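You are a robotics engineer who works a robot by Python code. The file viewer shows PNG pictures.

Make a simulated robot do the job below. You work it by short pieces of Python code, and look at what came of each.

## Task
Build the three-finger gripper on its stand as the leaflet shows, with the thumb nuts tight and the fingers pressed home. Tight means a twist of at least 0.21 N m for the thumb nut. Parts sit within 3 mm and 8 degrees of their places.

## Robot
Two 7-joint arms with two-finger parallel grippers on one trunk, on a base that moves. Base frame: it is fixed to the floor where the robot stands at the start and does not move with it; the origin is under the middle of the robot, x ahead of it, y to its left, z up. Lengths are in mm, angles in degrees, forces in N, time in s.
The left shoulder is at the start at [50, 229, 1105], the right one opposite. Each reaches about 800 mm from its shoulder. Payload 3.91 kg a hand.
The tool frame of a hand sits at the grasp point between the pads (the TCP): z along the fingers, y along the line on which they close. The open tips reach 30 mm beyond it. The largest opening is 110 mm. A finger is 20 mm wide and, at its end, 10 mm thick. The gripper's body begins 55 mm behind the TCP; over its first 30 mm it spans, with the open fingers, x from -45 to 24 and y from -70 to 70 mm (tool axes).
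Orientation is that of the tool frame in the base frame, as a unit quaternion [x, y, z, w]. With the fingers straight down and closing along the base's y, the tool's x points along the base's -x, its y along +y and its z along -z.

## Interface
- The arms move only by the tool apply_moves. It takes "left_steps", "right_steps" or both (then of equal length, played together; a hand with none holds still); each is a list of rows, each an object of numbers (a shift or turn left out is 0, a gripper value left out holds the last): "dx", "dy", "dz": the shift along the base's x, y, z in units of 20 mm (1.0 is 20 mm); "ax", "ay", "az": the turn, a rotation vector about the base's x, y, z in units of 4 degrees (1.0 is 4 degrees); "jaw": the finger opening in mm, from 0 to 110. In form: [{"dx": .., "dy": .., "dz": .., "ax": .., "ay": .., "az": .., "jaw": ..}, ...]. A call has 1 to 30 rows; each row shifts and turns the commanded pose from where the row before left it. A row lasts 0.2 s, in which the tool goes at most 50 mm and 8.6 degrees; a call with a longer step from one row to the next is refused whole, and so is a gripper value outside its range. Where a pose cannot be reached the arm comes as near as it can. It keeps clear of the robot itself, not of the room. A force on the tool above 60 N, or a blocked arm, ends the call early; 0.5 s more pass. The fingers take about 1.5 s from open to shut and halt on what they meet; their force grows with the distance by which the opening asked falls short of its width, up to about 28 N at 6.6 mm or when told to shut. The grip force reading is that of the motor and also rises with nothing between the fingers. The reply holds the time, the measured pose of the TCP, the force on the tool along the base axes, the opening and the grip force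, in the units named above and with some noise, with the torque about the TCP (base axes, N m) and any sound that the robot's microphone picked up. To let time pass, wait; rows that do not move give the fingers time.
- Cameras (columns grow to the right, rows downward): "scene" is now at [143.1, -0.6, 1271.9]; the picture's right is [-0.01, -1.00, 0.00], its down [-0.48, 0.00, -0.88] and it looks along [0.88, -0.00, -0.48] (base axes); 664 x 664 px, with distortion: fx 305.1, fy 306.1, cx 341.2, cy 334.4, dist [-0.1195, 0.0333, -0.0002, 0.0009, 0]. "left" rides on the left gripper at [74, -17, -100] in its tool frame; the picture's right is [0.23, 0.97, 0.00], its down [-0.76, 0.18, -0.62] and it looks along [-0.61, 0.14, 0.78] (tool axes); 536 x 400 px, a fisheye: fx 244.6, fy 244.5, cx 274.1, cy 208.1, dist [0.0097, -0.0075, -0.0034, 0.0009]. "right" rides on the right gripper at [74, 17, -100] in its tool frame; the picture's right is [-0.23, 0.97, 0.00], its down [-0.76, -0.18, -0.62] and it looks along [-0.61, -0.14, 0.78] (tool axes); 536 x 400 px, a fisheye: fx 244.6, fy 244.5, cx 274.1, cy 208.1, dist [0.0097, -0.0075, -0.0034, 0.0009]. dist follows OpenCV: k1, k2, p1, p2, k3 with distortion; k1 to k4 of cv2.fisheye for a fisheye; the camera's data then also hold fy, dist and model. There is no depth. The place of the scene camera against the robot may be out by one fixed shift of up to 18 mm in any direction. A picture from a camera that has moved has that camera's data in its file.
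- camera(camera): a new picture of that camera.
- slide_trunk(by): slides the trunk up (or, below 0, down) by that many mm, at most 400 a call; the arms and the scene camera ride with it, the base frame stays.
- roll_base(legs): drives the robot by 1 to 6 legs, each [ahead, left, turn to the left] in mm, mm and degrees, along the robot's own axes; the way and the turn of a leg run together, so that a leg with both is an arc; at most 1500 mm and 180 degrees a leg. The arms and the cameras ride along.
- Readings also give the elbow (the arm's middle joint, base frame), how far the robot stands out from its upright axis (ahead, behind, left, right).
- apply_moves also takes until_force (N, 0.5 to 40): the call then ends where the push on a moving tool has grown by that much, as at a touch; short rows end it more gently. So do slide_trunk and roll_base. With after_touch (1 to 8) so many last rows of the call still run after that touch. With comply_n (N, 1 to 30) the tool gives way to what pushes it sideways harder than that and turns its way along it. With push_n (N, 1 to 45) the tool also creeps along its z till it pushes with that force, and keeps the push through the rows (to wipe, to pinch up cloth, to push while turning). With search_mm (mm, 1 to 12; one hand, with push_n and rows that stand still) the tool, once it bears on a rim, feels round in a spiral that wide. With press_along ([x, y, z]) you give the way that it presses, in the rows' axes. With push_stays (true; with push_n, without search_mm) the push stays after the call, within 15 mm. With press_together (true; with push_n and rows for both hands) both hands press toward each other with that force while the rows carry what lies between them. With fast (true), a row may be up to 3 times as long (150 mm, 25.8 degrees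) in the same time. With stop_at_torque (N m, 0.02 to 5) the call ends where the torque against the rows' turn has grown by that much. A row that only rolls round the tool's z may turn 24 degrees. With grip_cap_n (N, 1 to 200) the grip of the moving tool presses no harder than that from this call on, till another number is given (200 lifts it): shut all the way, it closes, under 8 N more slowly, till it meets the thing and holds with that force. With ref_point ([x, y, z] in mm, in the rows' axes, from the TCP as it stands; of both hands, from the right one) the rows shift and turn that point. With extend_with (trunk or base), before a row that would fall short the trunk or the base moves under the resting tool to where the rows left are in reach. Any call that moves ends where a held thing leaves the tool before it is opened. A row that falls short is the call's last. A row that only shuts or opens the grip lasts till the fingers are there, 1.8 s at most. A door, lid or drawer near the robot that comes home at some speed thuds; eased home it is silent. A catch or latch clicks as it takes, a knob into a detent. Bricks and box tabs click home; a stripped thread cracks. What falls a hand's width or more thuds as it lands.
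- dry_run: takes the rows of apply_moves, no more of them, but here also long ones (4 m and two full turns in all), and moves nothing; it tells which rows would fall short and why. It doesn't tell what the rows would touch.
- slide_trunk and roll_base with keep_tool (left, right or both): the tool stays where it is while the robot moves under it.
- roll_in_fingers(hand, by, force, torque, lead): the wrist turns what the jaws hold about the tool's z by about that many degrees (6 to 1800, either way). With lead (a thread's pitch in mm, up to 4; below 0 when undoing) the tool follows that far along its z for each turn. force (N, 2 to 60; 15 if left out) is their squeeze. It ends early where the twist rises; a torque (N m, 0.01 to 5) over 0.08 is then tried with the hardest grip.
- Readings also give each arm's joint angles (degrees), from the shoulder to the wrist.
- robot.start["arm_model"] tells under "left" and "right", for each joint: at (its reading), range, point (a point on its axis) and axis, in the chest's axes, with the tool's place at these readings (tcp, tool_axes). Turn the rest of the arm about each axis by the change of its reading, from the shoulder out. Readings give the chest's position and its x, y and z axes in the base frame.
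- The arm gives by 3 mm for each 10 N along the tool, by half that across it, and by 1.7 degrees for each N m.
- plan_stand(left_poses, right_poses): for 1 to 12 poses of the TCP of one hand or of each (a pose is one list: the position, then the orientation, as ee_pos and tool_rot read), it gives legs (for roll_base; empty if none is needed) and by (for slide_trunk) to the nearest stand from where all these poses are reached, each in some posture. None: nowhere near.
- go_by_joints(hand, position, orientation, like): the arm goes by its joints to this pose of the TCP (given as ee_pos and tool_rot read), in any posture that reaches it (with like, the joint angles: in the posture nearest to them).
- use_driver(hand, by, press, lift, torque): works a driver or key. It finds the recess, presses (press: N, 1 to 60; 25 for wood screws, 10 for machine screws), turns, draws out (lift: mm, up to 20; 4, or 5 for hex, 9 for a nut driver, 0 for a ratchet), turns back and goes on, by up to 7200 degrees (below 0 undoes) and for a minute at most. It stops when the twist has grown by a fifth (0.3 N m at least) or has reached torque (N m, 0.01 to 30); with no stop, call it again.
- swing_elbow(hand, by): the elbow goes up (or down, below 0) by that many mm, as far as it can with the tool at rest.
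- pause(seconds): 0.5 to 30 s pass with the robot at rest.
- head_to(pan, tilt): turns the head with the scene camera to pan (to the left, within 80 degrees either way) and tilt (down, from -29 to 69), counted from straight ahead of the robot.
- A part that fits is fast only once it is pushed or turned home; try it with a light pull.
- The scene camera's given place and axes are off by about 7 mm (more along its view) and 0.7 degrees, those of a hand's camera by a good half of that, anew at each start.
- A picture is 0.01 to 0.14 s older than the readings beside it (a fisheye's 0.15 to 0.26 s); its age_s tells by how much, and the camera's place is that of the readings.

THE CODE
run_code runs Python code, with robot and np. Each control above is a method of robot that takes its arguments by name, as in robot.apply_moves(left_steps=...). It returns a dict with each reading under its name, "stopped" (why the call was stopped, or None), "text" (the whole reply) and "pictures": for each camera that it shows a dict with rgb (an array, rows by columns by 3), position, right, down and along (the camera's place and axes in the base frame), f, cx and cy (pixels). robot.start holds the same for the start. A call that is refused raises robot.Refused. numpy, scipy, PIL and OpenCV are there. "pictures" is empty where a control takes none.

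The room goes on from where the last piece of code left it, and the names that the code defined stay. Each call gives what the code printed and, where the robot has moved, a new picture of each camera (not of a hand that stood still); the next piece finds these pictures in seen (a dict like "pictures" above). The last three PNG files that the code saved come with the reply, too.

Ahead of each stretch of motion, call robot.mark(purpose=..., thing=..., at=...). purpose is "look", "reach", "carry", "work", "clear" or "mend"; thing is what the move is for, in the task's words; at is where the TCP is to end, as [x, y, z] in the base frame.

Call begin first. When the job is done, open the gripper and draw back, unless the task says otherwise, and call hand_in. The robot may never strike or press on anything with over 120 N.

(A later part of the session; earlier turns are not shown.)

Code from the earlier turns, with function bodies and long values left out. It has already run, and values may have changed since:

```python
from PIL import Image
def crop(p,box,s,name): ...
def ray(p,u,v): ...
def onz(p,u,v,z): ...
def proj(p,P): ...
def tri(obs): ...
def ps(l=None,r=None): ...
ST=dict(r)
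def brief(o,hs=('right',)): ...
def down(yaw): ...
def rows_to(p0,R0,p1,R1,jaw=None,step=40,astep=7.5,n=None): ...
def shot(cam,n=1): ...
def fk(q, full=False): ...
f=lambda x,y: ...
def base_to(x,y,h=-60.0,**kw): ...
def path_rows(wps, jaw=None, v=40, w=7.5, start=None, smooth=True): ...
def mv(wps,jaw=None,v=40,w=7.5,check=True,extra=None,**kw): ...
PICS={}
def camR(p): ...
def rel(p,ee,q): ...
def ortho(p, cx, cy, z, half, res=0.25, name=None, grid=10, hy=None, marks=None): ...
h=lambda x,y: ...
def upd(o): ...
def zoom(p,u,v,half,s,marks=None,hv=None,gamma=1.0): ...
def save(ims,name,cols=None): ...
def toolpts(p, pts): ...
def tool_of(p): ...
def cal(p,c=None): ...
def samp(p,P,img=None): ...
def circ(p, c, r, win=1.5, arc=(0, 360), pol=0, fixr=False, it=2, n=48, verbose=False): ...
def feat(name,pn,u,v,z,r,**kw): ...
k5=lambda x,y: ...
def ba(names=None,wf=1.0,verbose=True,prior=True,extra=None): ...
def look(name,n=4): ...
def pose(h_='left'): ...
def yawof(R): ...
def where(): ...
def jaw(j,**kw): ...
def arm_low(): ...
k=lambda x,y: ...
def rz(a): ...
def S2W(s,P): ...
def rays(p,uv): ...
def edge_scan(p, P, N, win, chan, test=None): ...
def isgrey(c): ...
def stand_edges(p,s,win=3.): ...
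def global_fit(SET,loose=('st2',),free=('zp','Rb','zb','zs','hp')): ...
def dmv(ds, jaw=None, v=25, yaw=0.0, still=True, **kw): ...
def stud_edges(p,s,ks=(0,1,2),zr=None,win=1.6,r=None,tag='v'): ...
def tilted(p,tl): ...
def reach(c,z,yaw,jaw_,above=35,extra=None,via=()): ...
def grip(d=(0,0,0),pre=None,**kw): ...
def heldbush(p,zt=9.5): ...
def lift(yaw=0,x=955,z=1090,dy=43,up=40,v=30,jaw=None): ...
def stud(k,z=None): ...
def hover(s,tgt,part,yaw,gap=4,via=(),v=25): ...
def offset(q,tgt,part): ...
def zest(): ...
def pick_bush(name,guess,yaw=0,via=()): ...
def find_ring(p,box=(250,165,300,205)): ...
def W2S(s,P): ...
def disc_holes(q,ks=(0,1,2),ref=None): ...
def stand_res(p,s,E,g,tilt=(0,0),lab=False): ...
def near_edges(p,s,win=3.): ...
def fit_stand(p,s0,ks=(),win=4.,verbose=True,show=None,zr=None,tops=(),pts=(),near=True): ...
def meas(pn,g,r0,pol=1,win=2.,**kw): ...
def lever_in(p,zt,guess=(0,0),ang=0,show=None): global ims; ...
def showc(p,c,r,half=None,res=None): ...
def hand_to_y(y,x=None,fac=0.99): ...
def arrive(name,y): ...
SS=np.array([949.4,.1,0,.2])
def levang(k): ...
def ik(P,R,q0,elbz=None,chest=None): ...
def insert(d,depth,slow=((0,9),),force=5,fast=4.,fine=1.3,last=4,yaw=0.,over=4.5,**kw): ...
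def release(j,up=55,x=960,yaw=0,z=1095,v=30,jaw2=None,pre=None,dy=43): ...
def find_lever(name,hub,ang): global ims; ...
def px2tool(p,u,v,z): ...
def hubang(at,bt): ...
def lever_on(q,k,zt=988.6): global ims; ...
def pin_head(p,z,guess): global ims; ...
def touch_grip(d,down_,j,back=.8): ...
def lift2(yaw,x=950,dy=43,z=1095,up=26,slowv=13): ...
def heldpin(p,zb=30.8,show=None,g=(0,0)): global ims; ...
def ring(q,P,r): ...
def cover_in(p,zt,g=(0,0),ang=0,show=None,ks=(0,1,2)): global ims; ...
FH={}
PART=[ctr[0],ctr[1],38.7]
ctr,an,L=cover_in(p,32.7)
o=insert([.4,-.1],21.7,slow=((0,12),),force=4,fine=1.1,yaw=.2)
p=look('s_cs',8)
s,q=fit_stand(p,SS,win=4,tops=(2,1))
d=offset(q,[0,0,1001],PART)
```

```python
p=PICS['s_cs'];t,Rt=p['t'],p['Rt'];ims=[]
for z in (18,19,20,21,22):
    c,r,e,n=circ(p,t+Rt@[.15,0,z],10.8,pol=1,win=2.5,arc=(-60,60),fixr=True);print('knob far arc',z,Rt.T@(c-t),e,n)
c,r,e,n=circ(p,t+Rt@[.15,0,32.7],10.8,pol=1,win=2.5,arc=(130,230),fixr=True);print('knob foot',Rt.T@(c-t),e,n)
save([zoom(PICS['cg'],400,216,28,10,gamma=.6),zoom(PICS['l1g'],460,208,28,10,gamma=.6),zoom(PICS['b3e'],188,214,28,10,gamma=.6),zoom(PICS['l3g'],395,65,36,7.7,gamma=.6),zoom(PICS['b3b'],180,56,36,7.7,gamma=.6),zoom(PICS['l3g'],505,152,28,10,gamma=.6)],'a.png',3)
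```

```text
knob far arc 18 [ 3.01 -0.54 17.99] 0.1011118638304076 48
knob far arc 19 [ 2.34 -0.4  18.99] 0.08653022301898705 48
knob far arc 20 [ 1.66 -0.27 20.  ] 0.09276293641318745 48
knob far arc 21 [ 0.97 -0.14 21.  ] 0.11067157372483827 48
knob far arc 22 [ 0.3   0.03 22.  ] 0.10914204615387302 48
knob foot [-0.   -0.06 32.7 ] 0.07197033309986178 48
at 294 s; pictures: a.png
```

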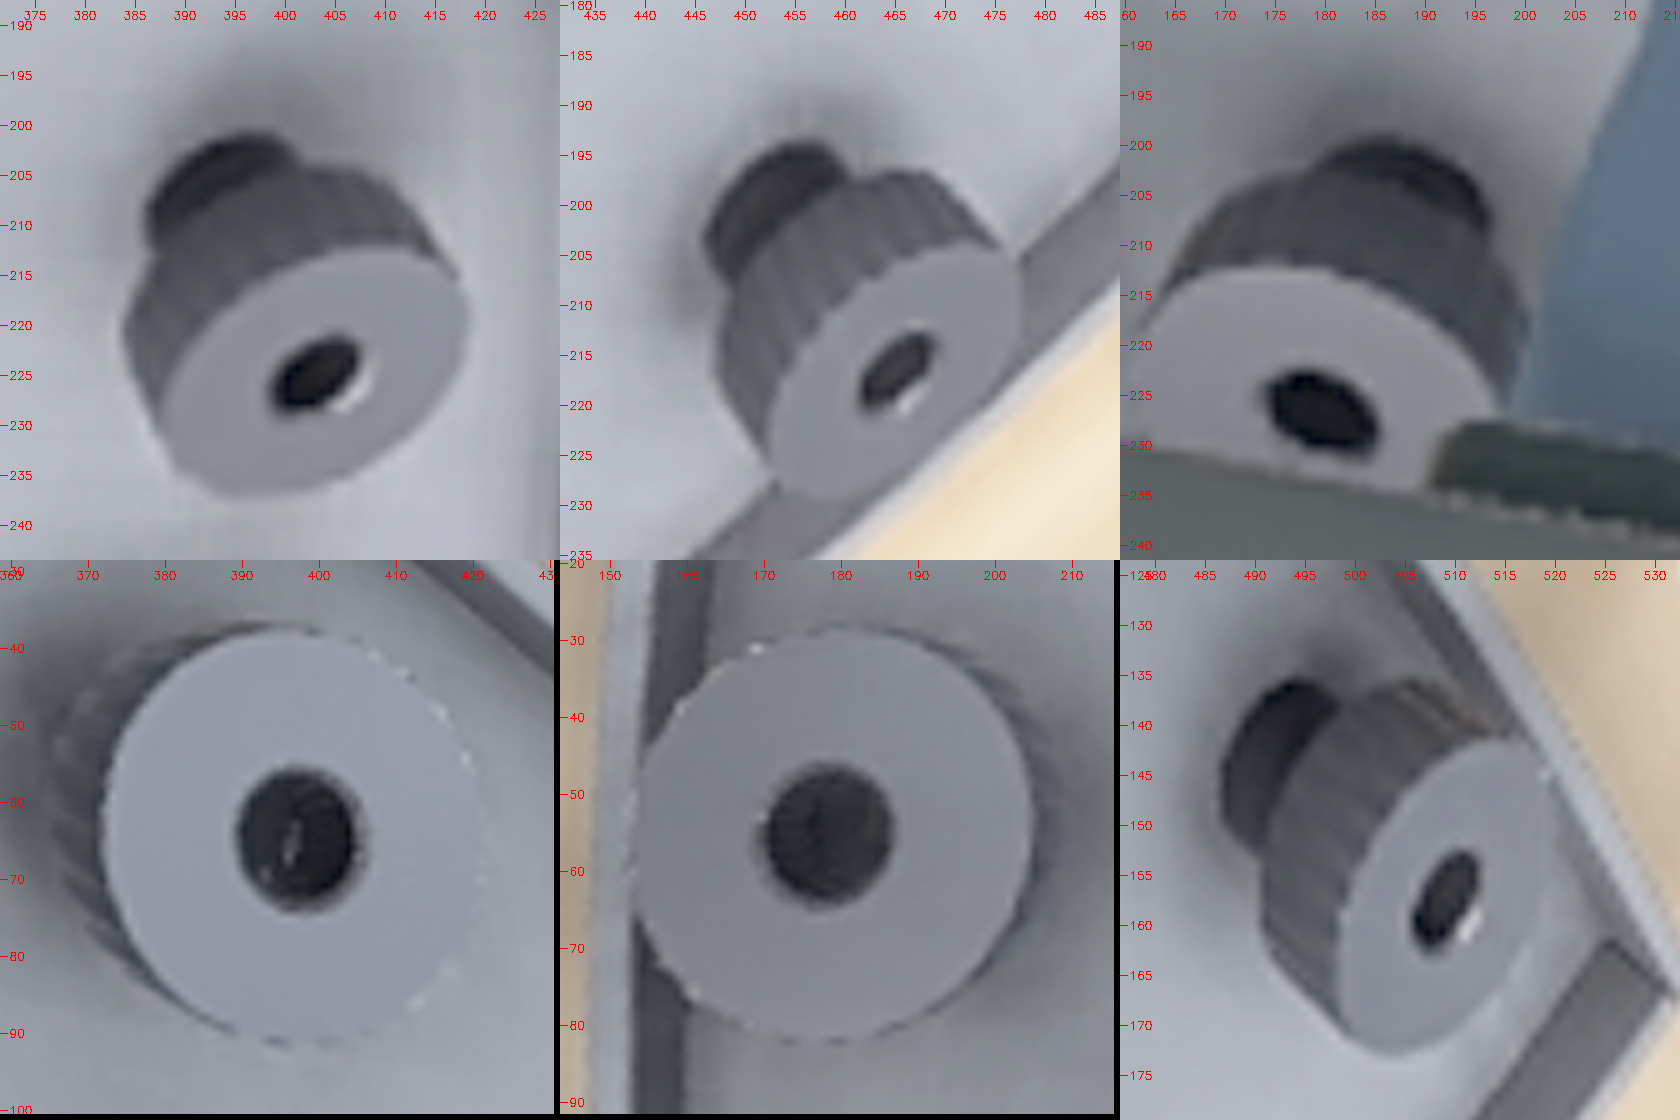

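```python
print(tri([(PICS['cg'],403.2,224.8),(PICS['l1g'],465.5,217)]))
print(tri([(PICS['b3b'],178.2,55.3),(PICS['l3g'],509.3,157.8)]))
print(tri([(PICS['l3g'],397.5,64.8),(PICS['b3e'],179.6,226.8)]))
ims=[]
for pn,uv in (('cg',(403.2,224.8)),('l1g',(465.5,217)),('l3g',(509.3,157.8))):
    p=PICS[pn];zt=927.;c=onz(p,*uv,zt);cam=p['position'];a=np.degrees(np.arctan2(cam[1]-c[1],cam[0]-c[0]))
    print(pn,c,circ(p,c,14,win=1.5,pol=-1,arc=(a-70,a+70)))
    mk=np.concatenate([proj(p,[c+[r*np.cos(b),r*np.sin(b),-dz] for b in np.radians(np.arange(a-90,a+91,15))]) for r,dz in ((14,0),(14,10),(8,22))])
    ims.append(zoom(p,uv[0]-5,uv[1]-5,28,10,mk,gamma=.6))
save(ims,'a.png')
```

```text
(array([784.04, 846.48, 927.41]), [array([0.5, 0.4]), array([-0.1, -0.6])])
(array([824.33, 574.79, 927.46]), [array([-1.3, -0.1]), array([-0.6,  0.4])])
(array([944.71, 589.71, 927.75]), [array([-1.1,  1.1]), array([-1.1, -0.1])])
cg [784.27 846.28 927.  ] (array([784.21, 847.  , 927.  ]), np.float64(13.588063013763648), 0.07018566729635989, 48)
l1g [782.51 846.68 927.  ] (array([783.22, 846.79, 927.  ]), np.float64(13.48534659951811), 0.19200559271482565, 48)
l3g [823.27 573.99 927.  ] (array([823.24, 573.78, 927.  ]), np.float64(13.543055853965328), 0.09973819623546198, 48)
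at 294 s; pictures: a.png
```

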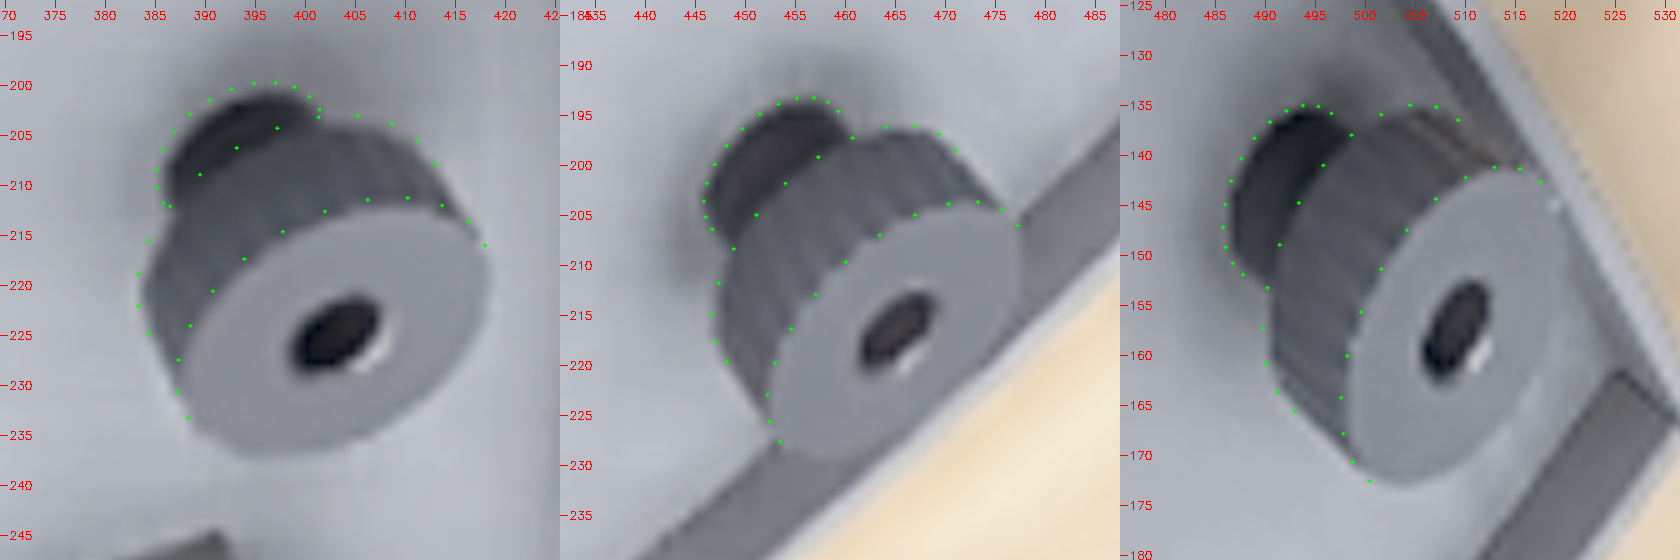

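```python
import inspect
robot.mark(purpose='clear',thing='cover',at=[955,0,1090])
release(32,up=26,x=938,yaw=90,z=1090,jaw2=42)
robot.pause(seconds=.5)
p=look('cov_done',5)
Image.fromarray(zoom(p,274,170,170,3,hv=150)).save('a.png')
arm_low()
```

```text
t 297.8 stopped None base [224.6, -44.5, -59.8]
 left pos [949.5, -1.1, 1092.1] z-axis [ 0.  0. -1.] yaw 89.8 F [-0.1, -0.3, 0.1] T [0.01, 0.01, 0.0] open 41.8 grip 0.1
  joints [38.4, 96.9, -45.1, 76.7, -83.4, 85.0, -48.3] elbow [714.0, 181.7, 1306.5]
  > left joints allow a turn about the tool's z of: [120.0, -220.0]
  arm centre line to leaflet top edge 140 shoulder [ 446.94   25.09 1278.2 ] elbow [ 713.56  182.27 1305.1 ] wrist [ 949.43   -2.64 1281.08]
at 298 s; pictures: scene, left, a.png
```

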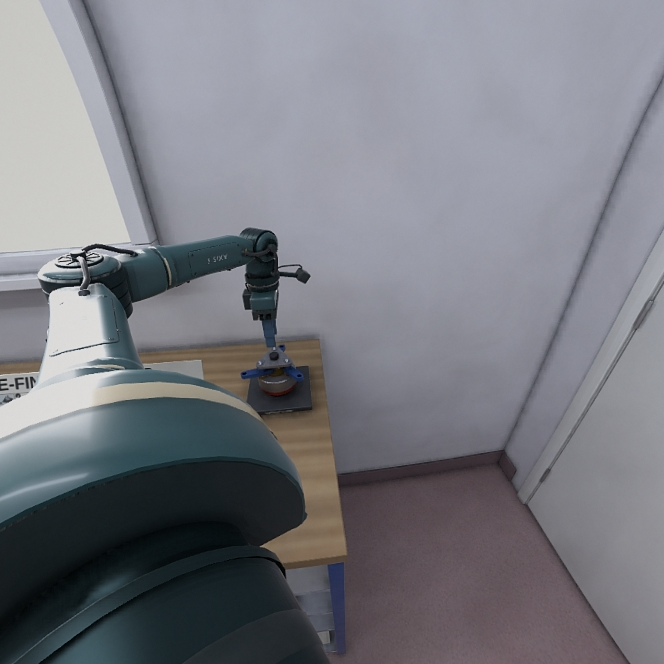

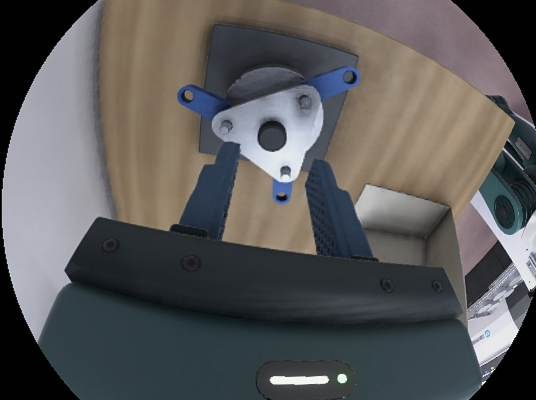

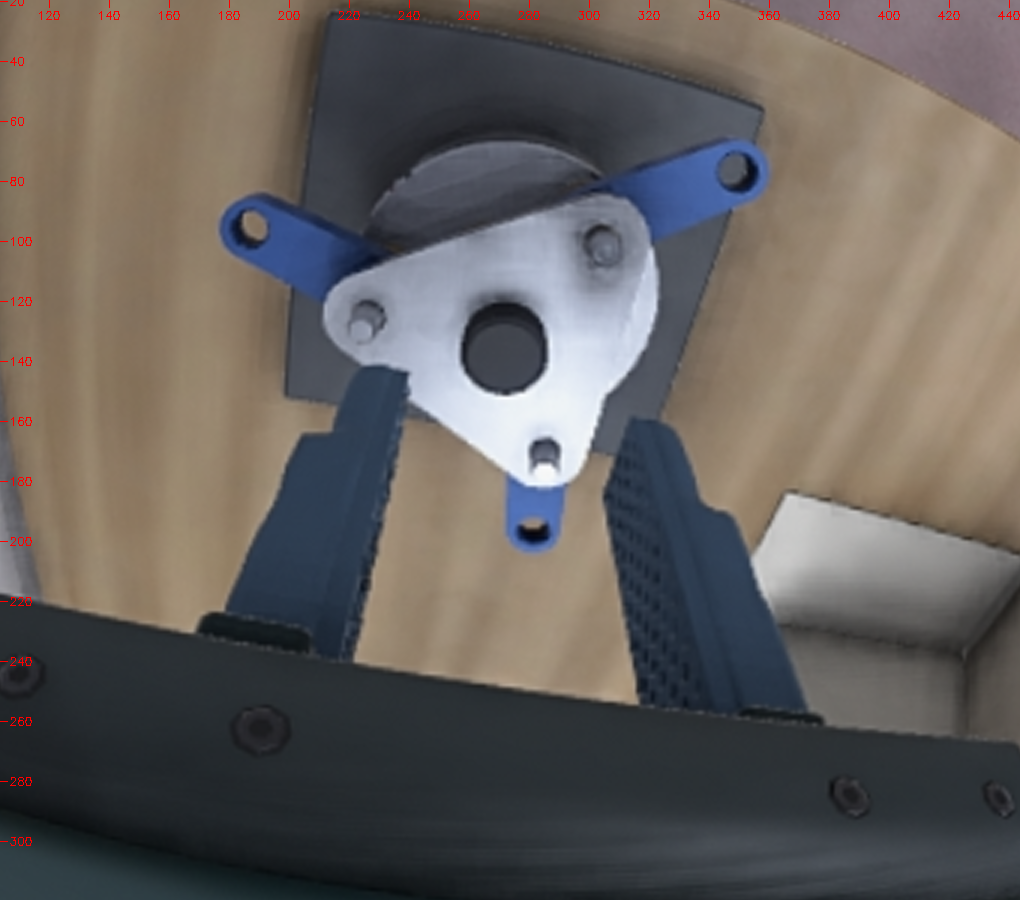

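```python
s,q=fit_stand(PICS['cov_done'],SS,win=4,tops=(0,1,2),near=False,show='a.png')
ims=[]
for k in range(3):
    c=meas(q,S2W(s,[*FH[k][:2],988.4])[0],5.6,pol=0,win=1.5);print('   hole',k,W2S(s,c))
for z in (1018,1020.2,1022):
    c=meas(q,S2W(s,[0,0,z])[0],11,pol=1,win=2,arc=(20,160),fixr=False);print('   knob',W2S(s,c))
for k in range(3):
    c=meas(q,S2W(s,stud(k,1018.4))[0],3.2,pol=0,win=1.2);print('   stud',k,W2S(s,c)-stud(k,1018.4))
save(ims,'b.png',3)
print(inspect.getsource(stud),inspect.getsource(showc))
```

```text
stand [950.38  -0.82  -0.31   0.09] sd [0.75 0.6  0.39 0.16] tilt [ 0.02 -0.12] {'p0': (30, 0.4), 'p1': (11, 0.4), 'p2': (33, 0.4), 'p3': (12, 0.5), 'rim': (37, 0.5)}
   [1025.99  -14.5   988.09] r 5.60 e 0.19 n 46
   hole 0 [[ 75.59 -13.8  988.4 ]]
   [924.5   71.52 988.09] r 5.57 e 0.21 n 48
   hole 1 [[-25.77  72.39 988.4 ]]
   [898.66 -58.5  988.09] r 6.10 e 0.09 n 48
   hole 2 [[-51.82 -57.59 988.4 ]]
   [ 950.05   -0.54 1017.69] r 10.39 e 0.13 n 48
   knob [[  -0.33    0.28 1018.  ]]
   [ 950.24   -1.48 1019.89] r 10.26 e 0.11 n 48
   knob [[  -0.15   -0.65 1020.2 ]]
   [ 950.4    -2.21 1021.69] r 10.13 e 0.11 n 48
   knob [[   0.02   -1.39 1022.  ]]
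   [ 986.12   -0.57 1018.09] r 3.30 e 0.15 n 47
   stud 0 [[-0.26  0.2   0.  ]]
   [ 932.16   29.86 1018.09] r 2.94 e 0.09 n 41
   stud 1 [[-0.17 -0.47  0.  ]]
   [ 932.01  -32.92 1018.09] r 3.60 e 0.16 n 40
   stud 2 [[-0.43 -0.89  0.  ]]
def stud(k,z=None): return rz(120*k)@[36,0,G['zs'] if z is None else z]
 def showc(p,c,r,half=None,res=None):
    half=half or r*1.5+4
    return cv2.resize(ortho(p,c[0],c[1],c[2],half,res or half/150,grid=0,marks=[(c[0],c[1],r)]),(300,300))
at 298 s; pictures: a.png, b.png
```

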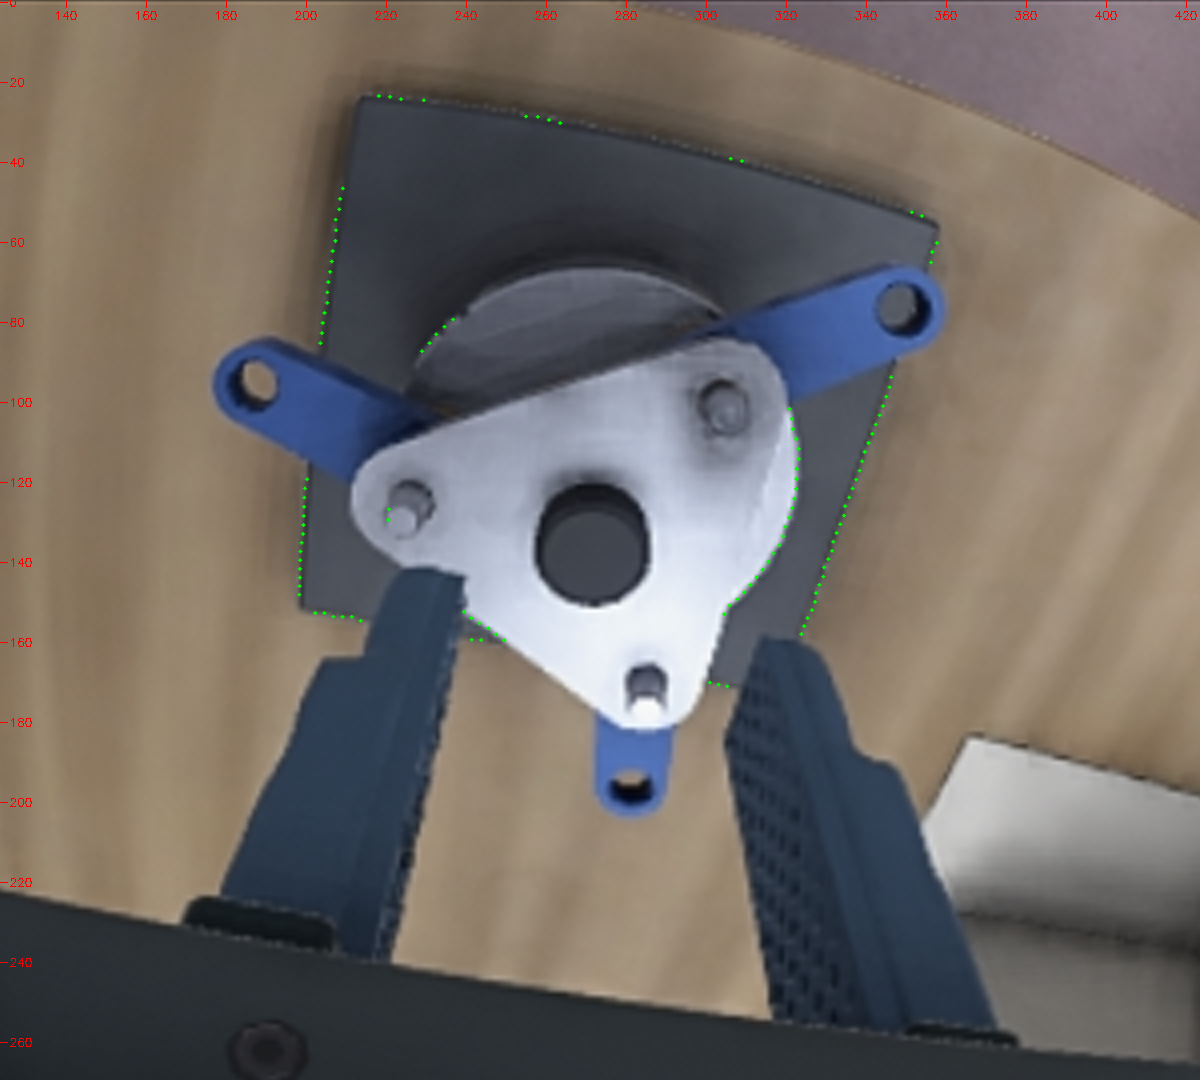

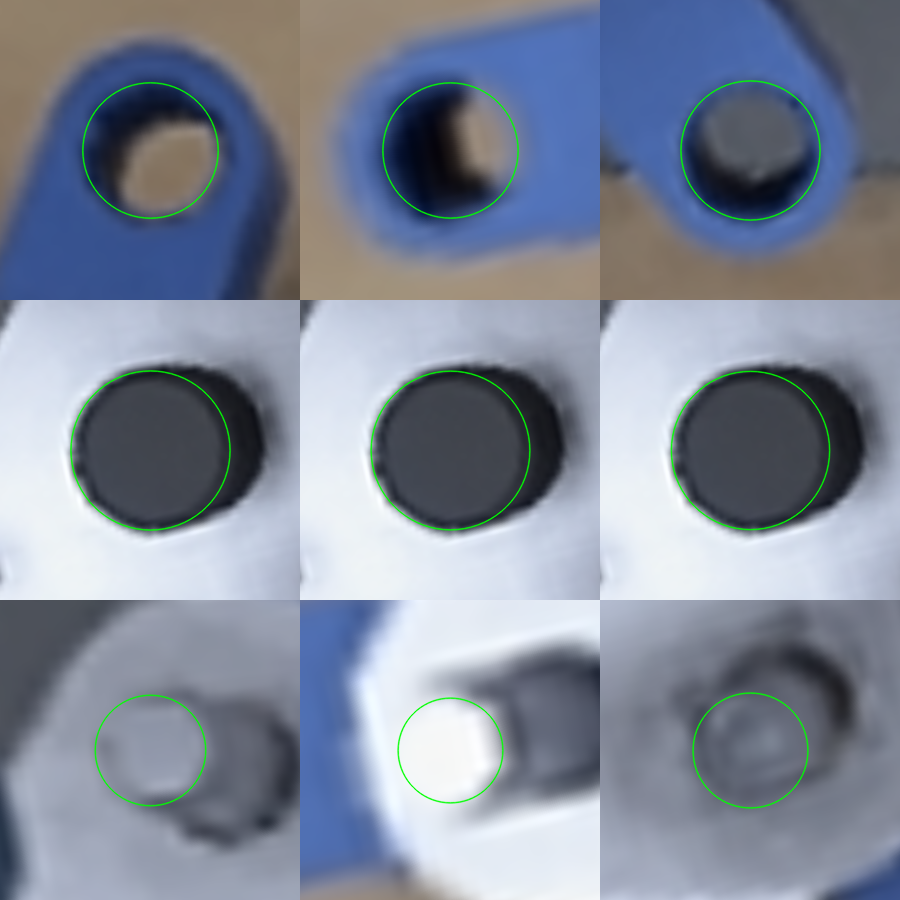

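```python
robot.mark(purpose='reach',thing='thumb nut',at=[945,590,950])
hand_to_y(590,x=220)
p=look('n3a',5)
ims=[]
c=meas(p,[944.7,589.7,927.4],13.5,pol=0,win=3)
Image.fromarray(zoom(p,274,150,170,3,hv=140)).save('a.png');save(ims,'b.png')
```

```text
arm centre line to leaflet top edge 140 shoulder [ 446.94   25.09 1278.2 ] elbow [ 713.56  182.27 1305.1 ] wrist [ 949.43   -2.64 1281.08]
t 302.0 stopped None base [233.1, 532.5, -59.8]
 left pos [956.3, 584.0, 1091.5] z-axis [ 0.  0. -1.] yaw 89.8 F [-1.1, -0.9, -1.2] T [-0.02, -0.01, 0.0] open 41.8 grip 0.0
  joints [38.3, 97.0, -45.2, 76.8, -83.3, 84.9, -48.5] elbow [720.2, 764.9, 1303.5]
   [944.97 590.68 927.4 ] r 13.60 e 0.20 n 41
at 302 s; pictures: scene, right, left, a.png, b.png
```

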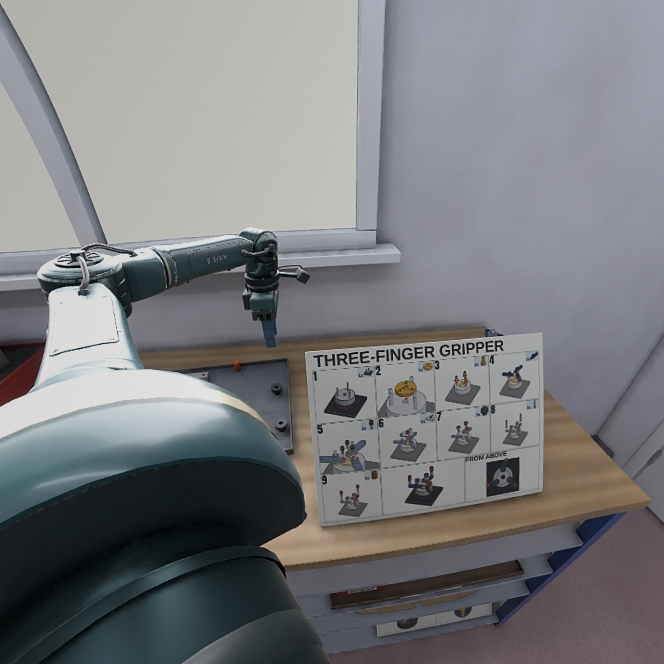

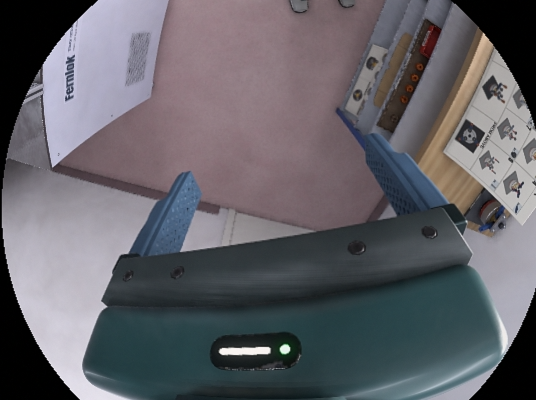

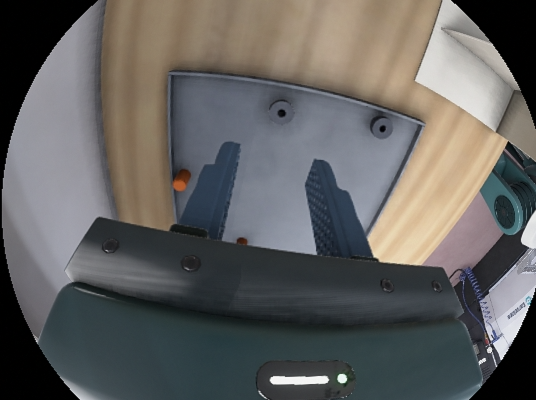

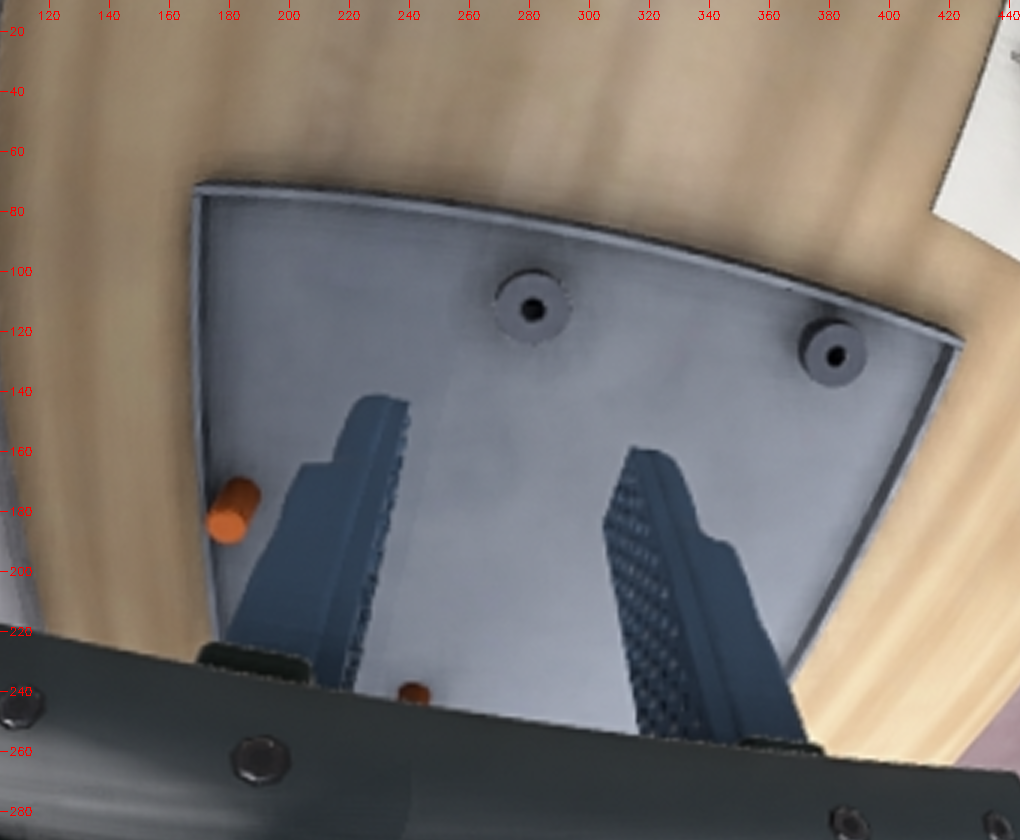

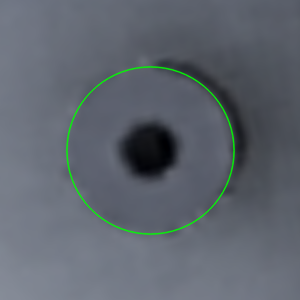

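```python
ims=[]
cb=meas('n3a',[944.9,590.5,927.4],4.4,pol=1,win=2)
c2=meas('n3a',[824,574.5,927.4],4.4,pol=1,win=3)
reach(cb,953,90,42)
p=look('n3b',5)
cb2=meas(p,cb,4.4,pol=1,win=2.5)
cr2=meas(p,cb2,13.5,pol=0,win=1.5)
print('TCP',p['t'],ST['left_ee_pos'])
print(tri([(PICS['n3a'],*proj(PICS['n3a'],cb)[0]),(p,*proj(p,cb2)[0])]))
Image.fromarray(zoom(p,274,170,100,5,hv=90)).save('a.png');save(ims,'b.png')
```

```text
[944.96 590.87 927.4 ] r 4.35 e 0.13 n 48
   [825.1  576.09 927.4 ] r 4.32 e 0.13 n 48
t 303.6 stopped None base [233.1, 532.8, -59.8]
 left pos [945.5, 588.9, 953.2] z-axis [-0.  0. -1.] yaw 89.8 F [0.4, 0.1, 0.2] T [0.0, -0.02, 0.0] open 41.8 grip 0.1
  joints [29.5, 91.1, -57.3, 74.3, -81.0, 63.7, -48.9] elbow [728.9, 749.1, 1273.5]
  > left joints allow a turn about the tool's z of: [120.0, -220.0]
   [944.55 588.14 927.4 ] r 4.21 e 0.14 n 46
   [944.42 588.59 927.4 ] r 13.62 e 0.13 n 46
TCP [944.29 588.38 952.86] [945.5, 588.9, 953.2]
(array([943.61, 593.74, 917.48]), [array([0.3, 0. ]), array([-0.5, -0.1])])
at 304 s; pictures: scene, left, a.png, b.png
```

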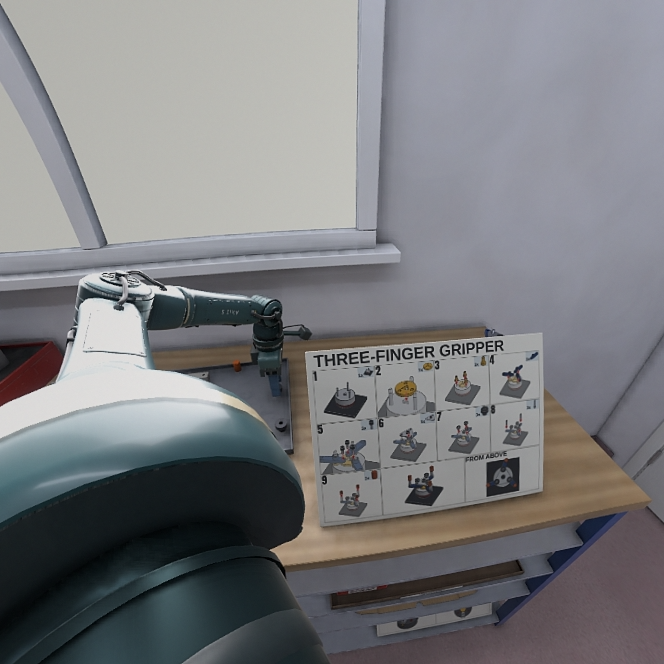

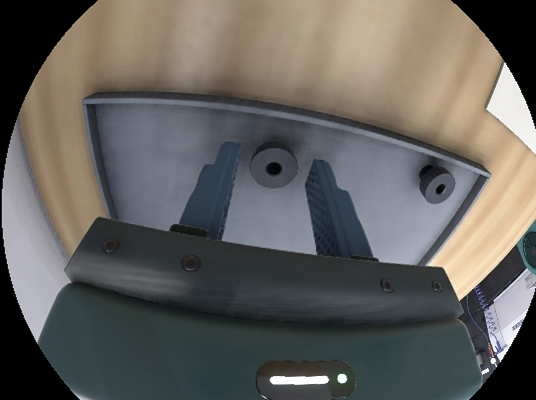

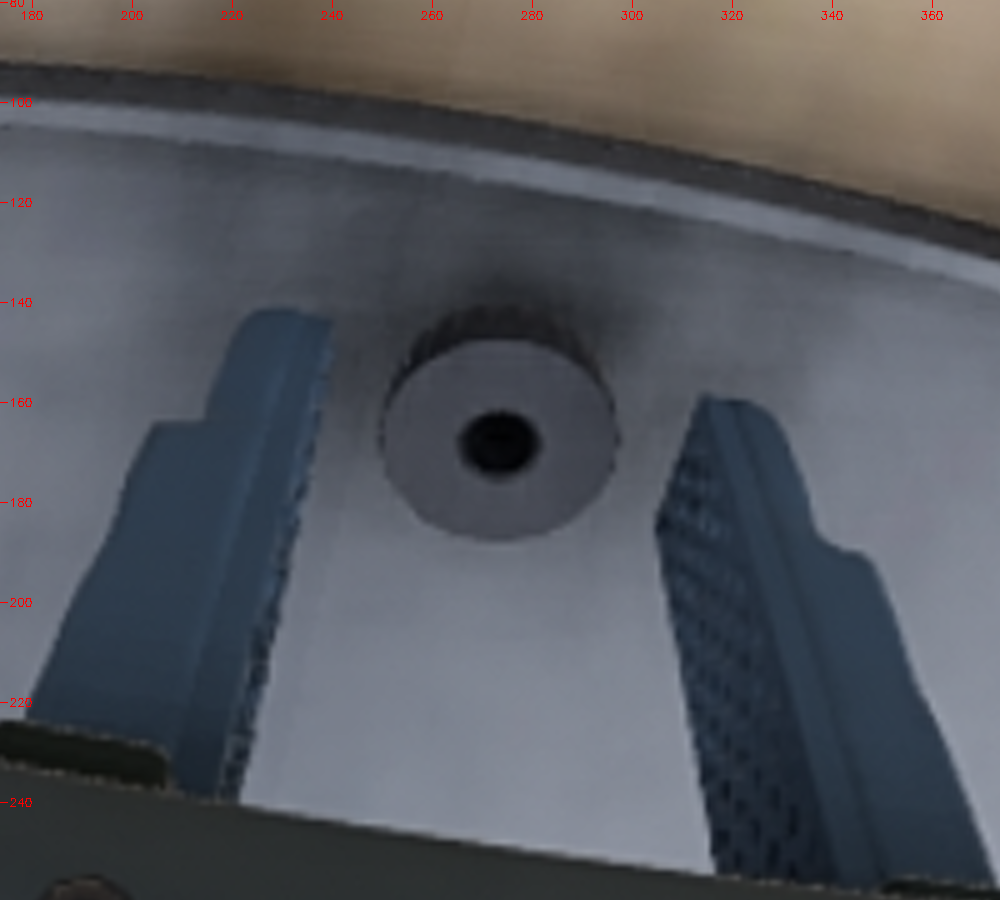

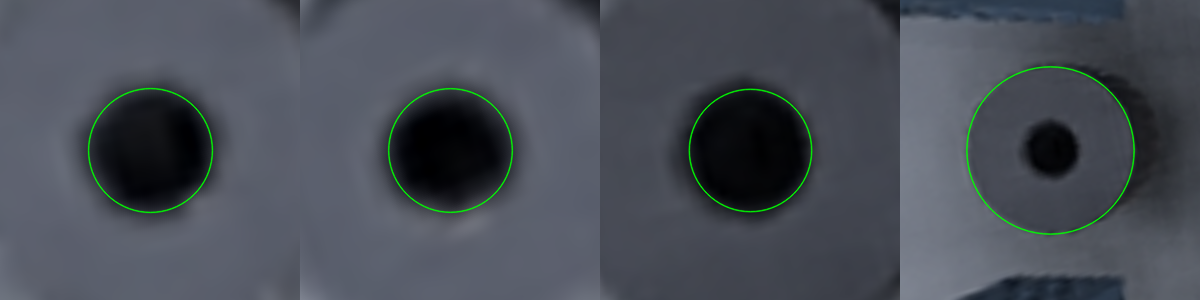

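```python
grip([0.1,0,-3.0])
robot.pause(seconds=.5)
p0=look('n3g',4)
ims=[]
cb=meas(p0,[944.5,588.4,927.4],4.3,pol=1,win=2);print('in tool',p0['Rt'].T@(cb-p0['t']),p0['t'])
robot.mark(purpose='carry',thing='thumb nut',at=[985,0,1062])
lift2(90,x=958,z=1095)
robot.pause(seconds=.5)
p=look('n3h',5)
def intool(p,zt,r0,pol=1,win=2.,g=(0,0),**kw):
    c=p['t']+p['Rt']@np.array([g[0],g[1],zt]);c=meas(p,c,r0,pol=pol,win=win,**kw);v=p['Rt'].T@(c-p['t']);print('    in tool',v);return v
zt=(p0['Rt'].T@(cb-p0['t']))[2]
intool(p,zt,4.3);intool(p,zt,13.6,pol=0,win=1.2)
save([zoom(p0,274,170,60,7),zoom(p,274,170,60,7)],'a.png');save(ims,'b.png')
```

```text
t 304.5 stopped None base [233.1, 532.8, -59.8]
 left pos [946.0, 588.3, 952.0] z-axis [ 0.  0. -1.] yaw 89.8 F [-0.7, -0.4, 0.7] T [0.0, -0.01, 0.02] open 26.9 grip 28.3
  joints [29.3, 90.8, -57.4, 74.1, -81.1, 63.4, -48.9] elbow [731.2, 749.6, 1274.3]
  > left joints allow a turn about the tool's z of: [120.0, -220.0]
   [943.65 590.31 927.4 ] r 4.75 e 0.16 n 46
in tool [-1.49  0.03 24.23] [943.66 588.74 951.63]
t 307.3 stopped None base [233.1, 532.8, -59.8]
 left pos [977.6, 579.1, 1094.0] z-axis [-0.   -0.01 -1.  ] yaw 90.0 F [-0.5, 0.7, -0.8] T [0.0, -0.01, 0.01] open 26.9 grip 27.7
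  joints [39.6, 91.1, -39.9, 69.1, -88.7, 89.8, -51.9] elbow [727.9, 746.7, 1283.2]
  > left joints allow a turn about the tool's z of: [120.0, -220.0]
   [ 976.87  580.06 1069.18] r 4.45 e 0.20 n 48
    in tool [-1.1  -0.39 24.22]
   [ 976.31  580.22 1069.18] r 13.65 e 0.09 n 44
    in tool [-1.25  0.16 24.22]
at 308 s; pictures: scene, left, a.png, b.png
```

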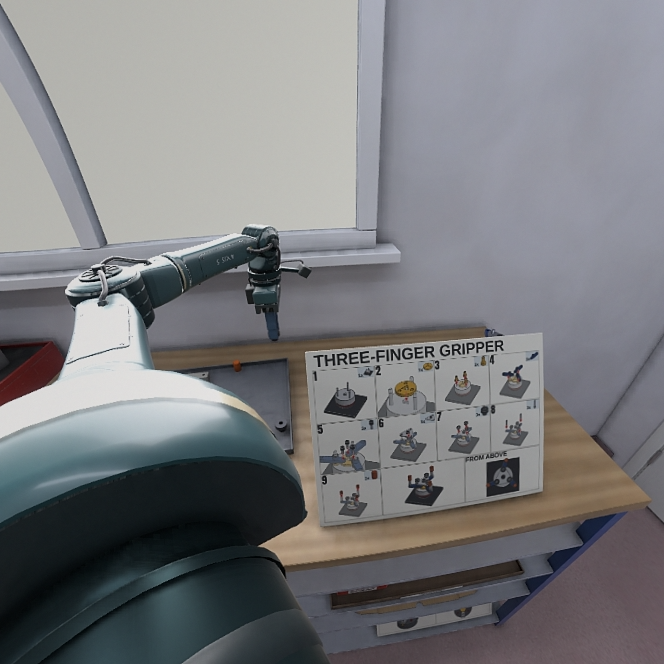

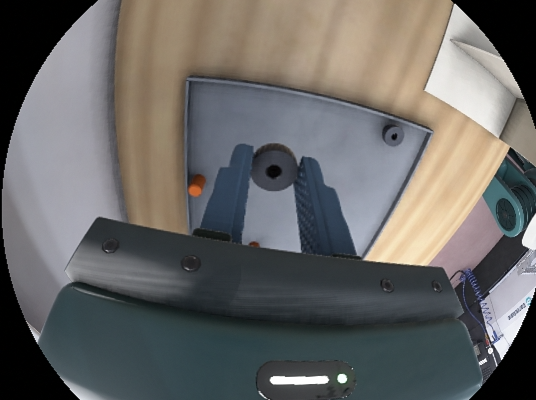

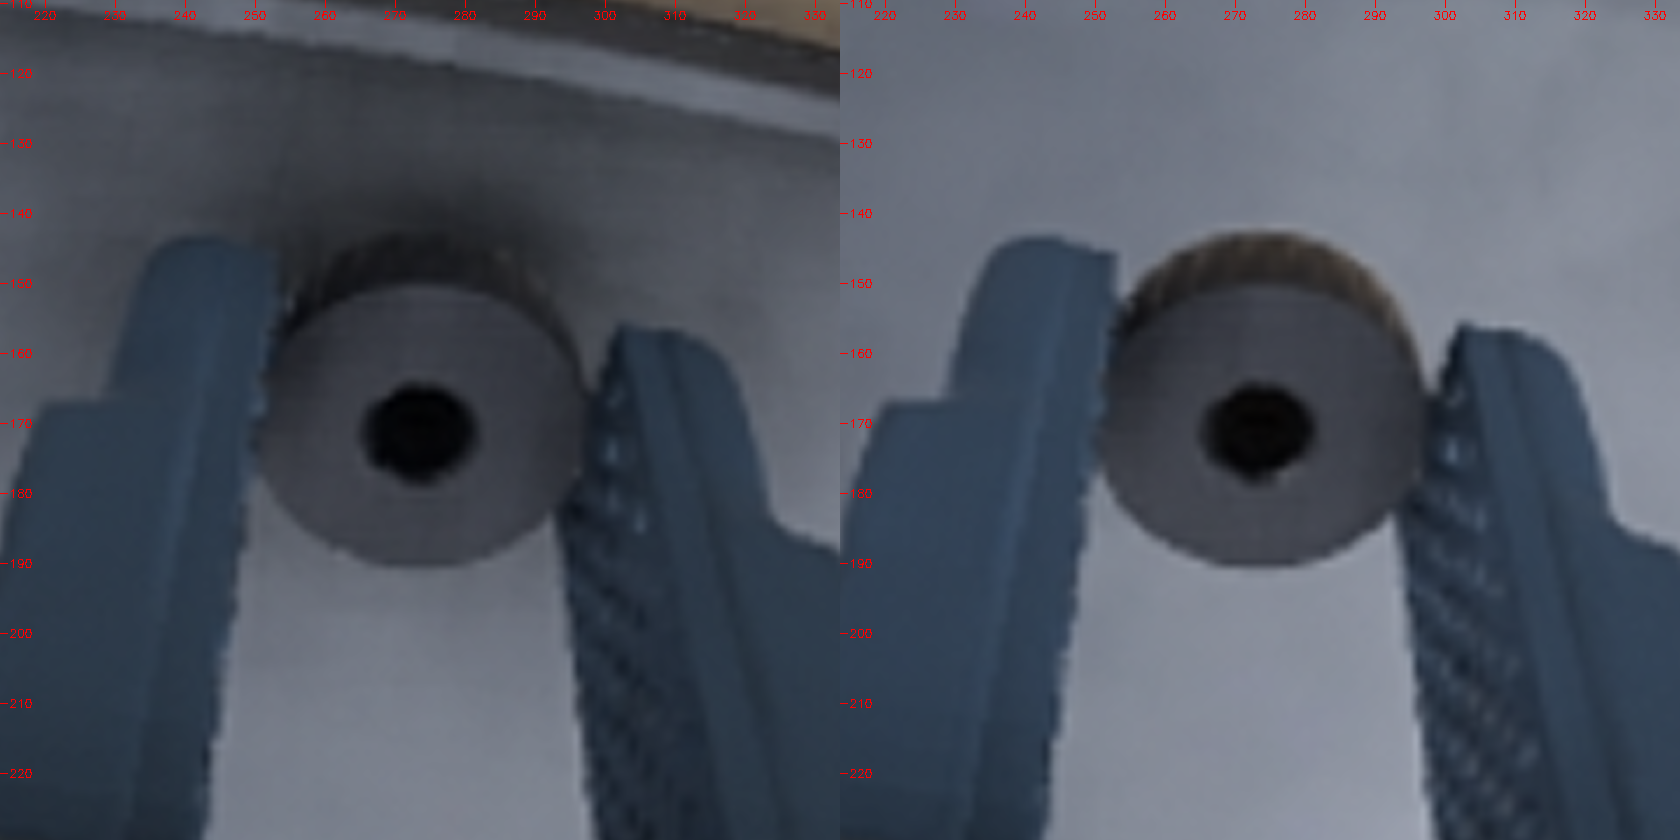

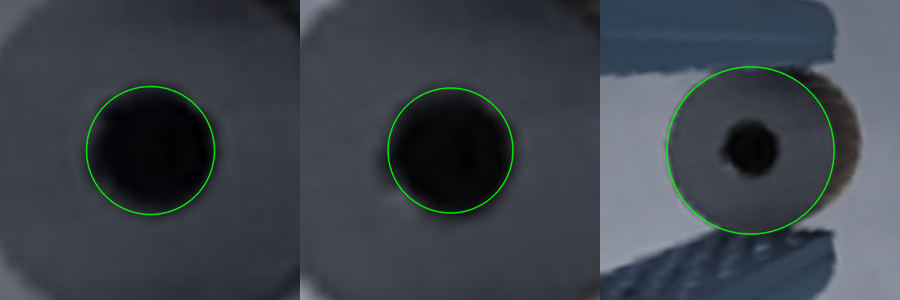

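```python
PART=np.array([-0.6,0.1,45.3])
hand_to_y(0,x=228)
p=look('n3s',5)
s,q=fit_stand(p,SS,win=5,near=False,show='a.png')
ims=[];intool(p,23.1,13.5,pol=0,win=1.2,g=(-.6,0));save(ims,'b.png')
```

```text
arm centre line to leaflet top edge 120 shoulder [ 453.62  606.55 1277.97] elbow [ 729.77  748.85 1282.38] wrist [ 978.07  579.25 1282.82]
t 311.4 stopped None base [237.4, -43.9, -59.0]
 left pos [983.7, 9.7, 1092.9] z-axis [ 0.   -0.01 -1.  ] yaw 90.8 F [0.2, -1.7, 0.6] T [0.01, -0.02, 0.0] open 26.9 grip 28.4
  joints [39.6, 91.1, -39.9, 69.1, -88.8, 89.8, -51.9] elbow [734.9, 176.9, 1282.9]
  stand [948.23  -0.79   0.43   0.09] sd [0.59 0.62 0.5  0.21] tilt [-0.04 -0.01] {'p0': (16, 0.5), 'p2': (36, 0.5), 'p3': (12, 0.5), 'rim': (35, 1.1)}
   [ 982.02    9.63 1070.39] r 13.55 e 0.09 n 47
    in tool [-0.6   0.04 23.1 ]
at 311 s; pictures: scene, right, left, a.png, b.png
```

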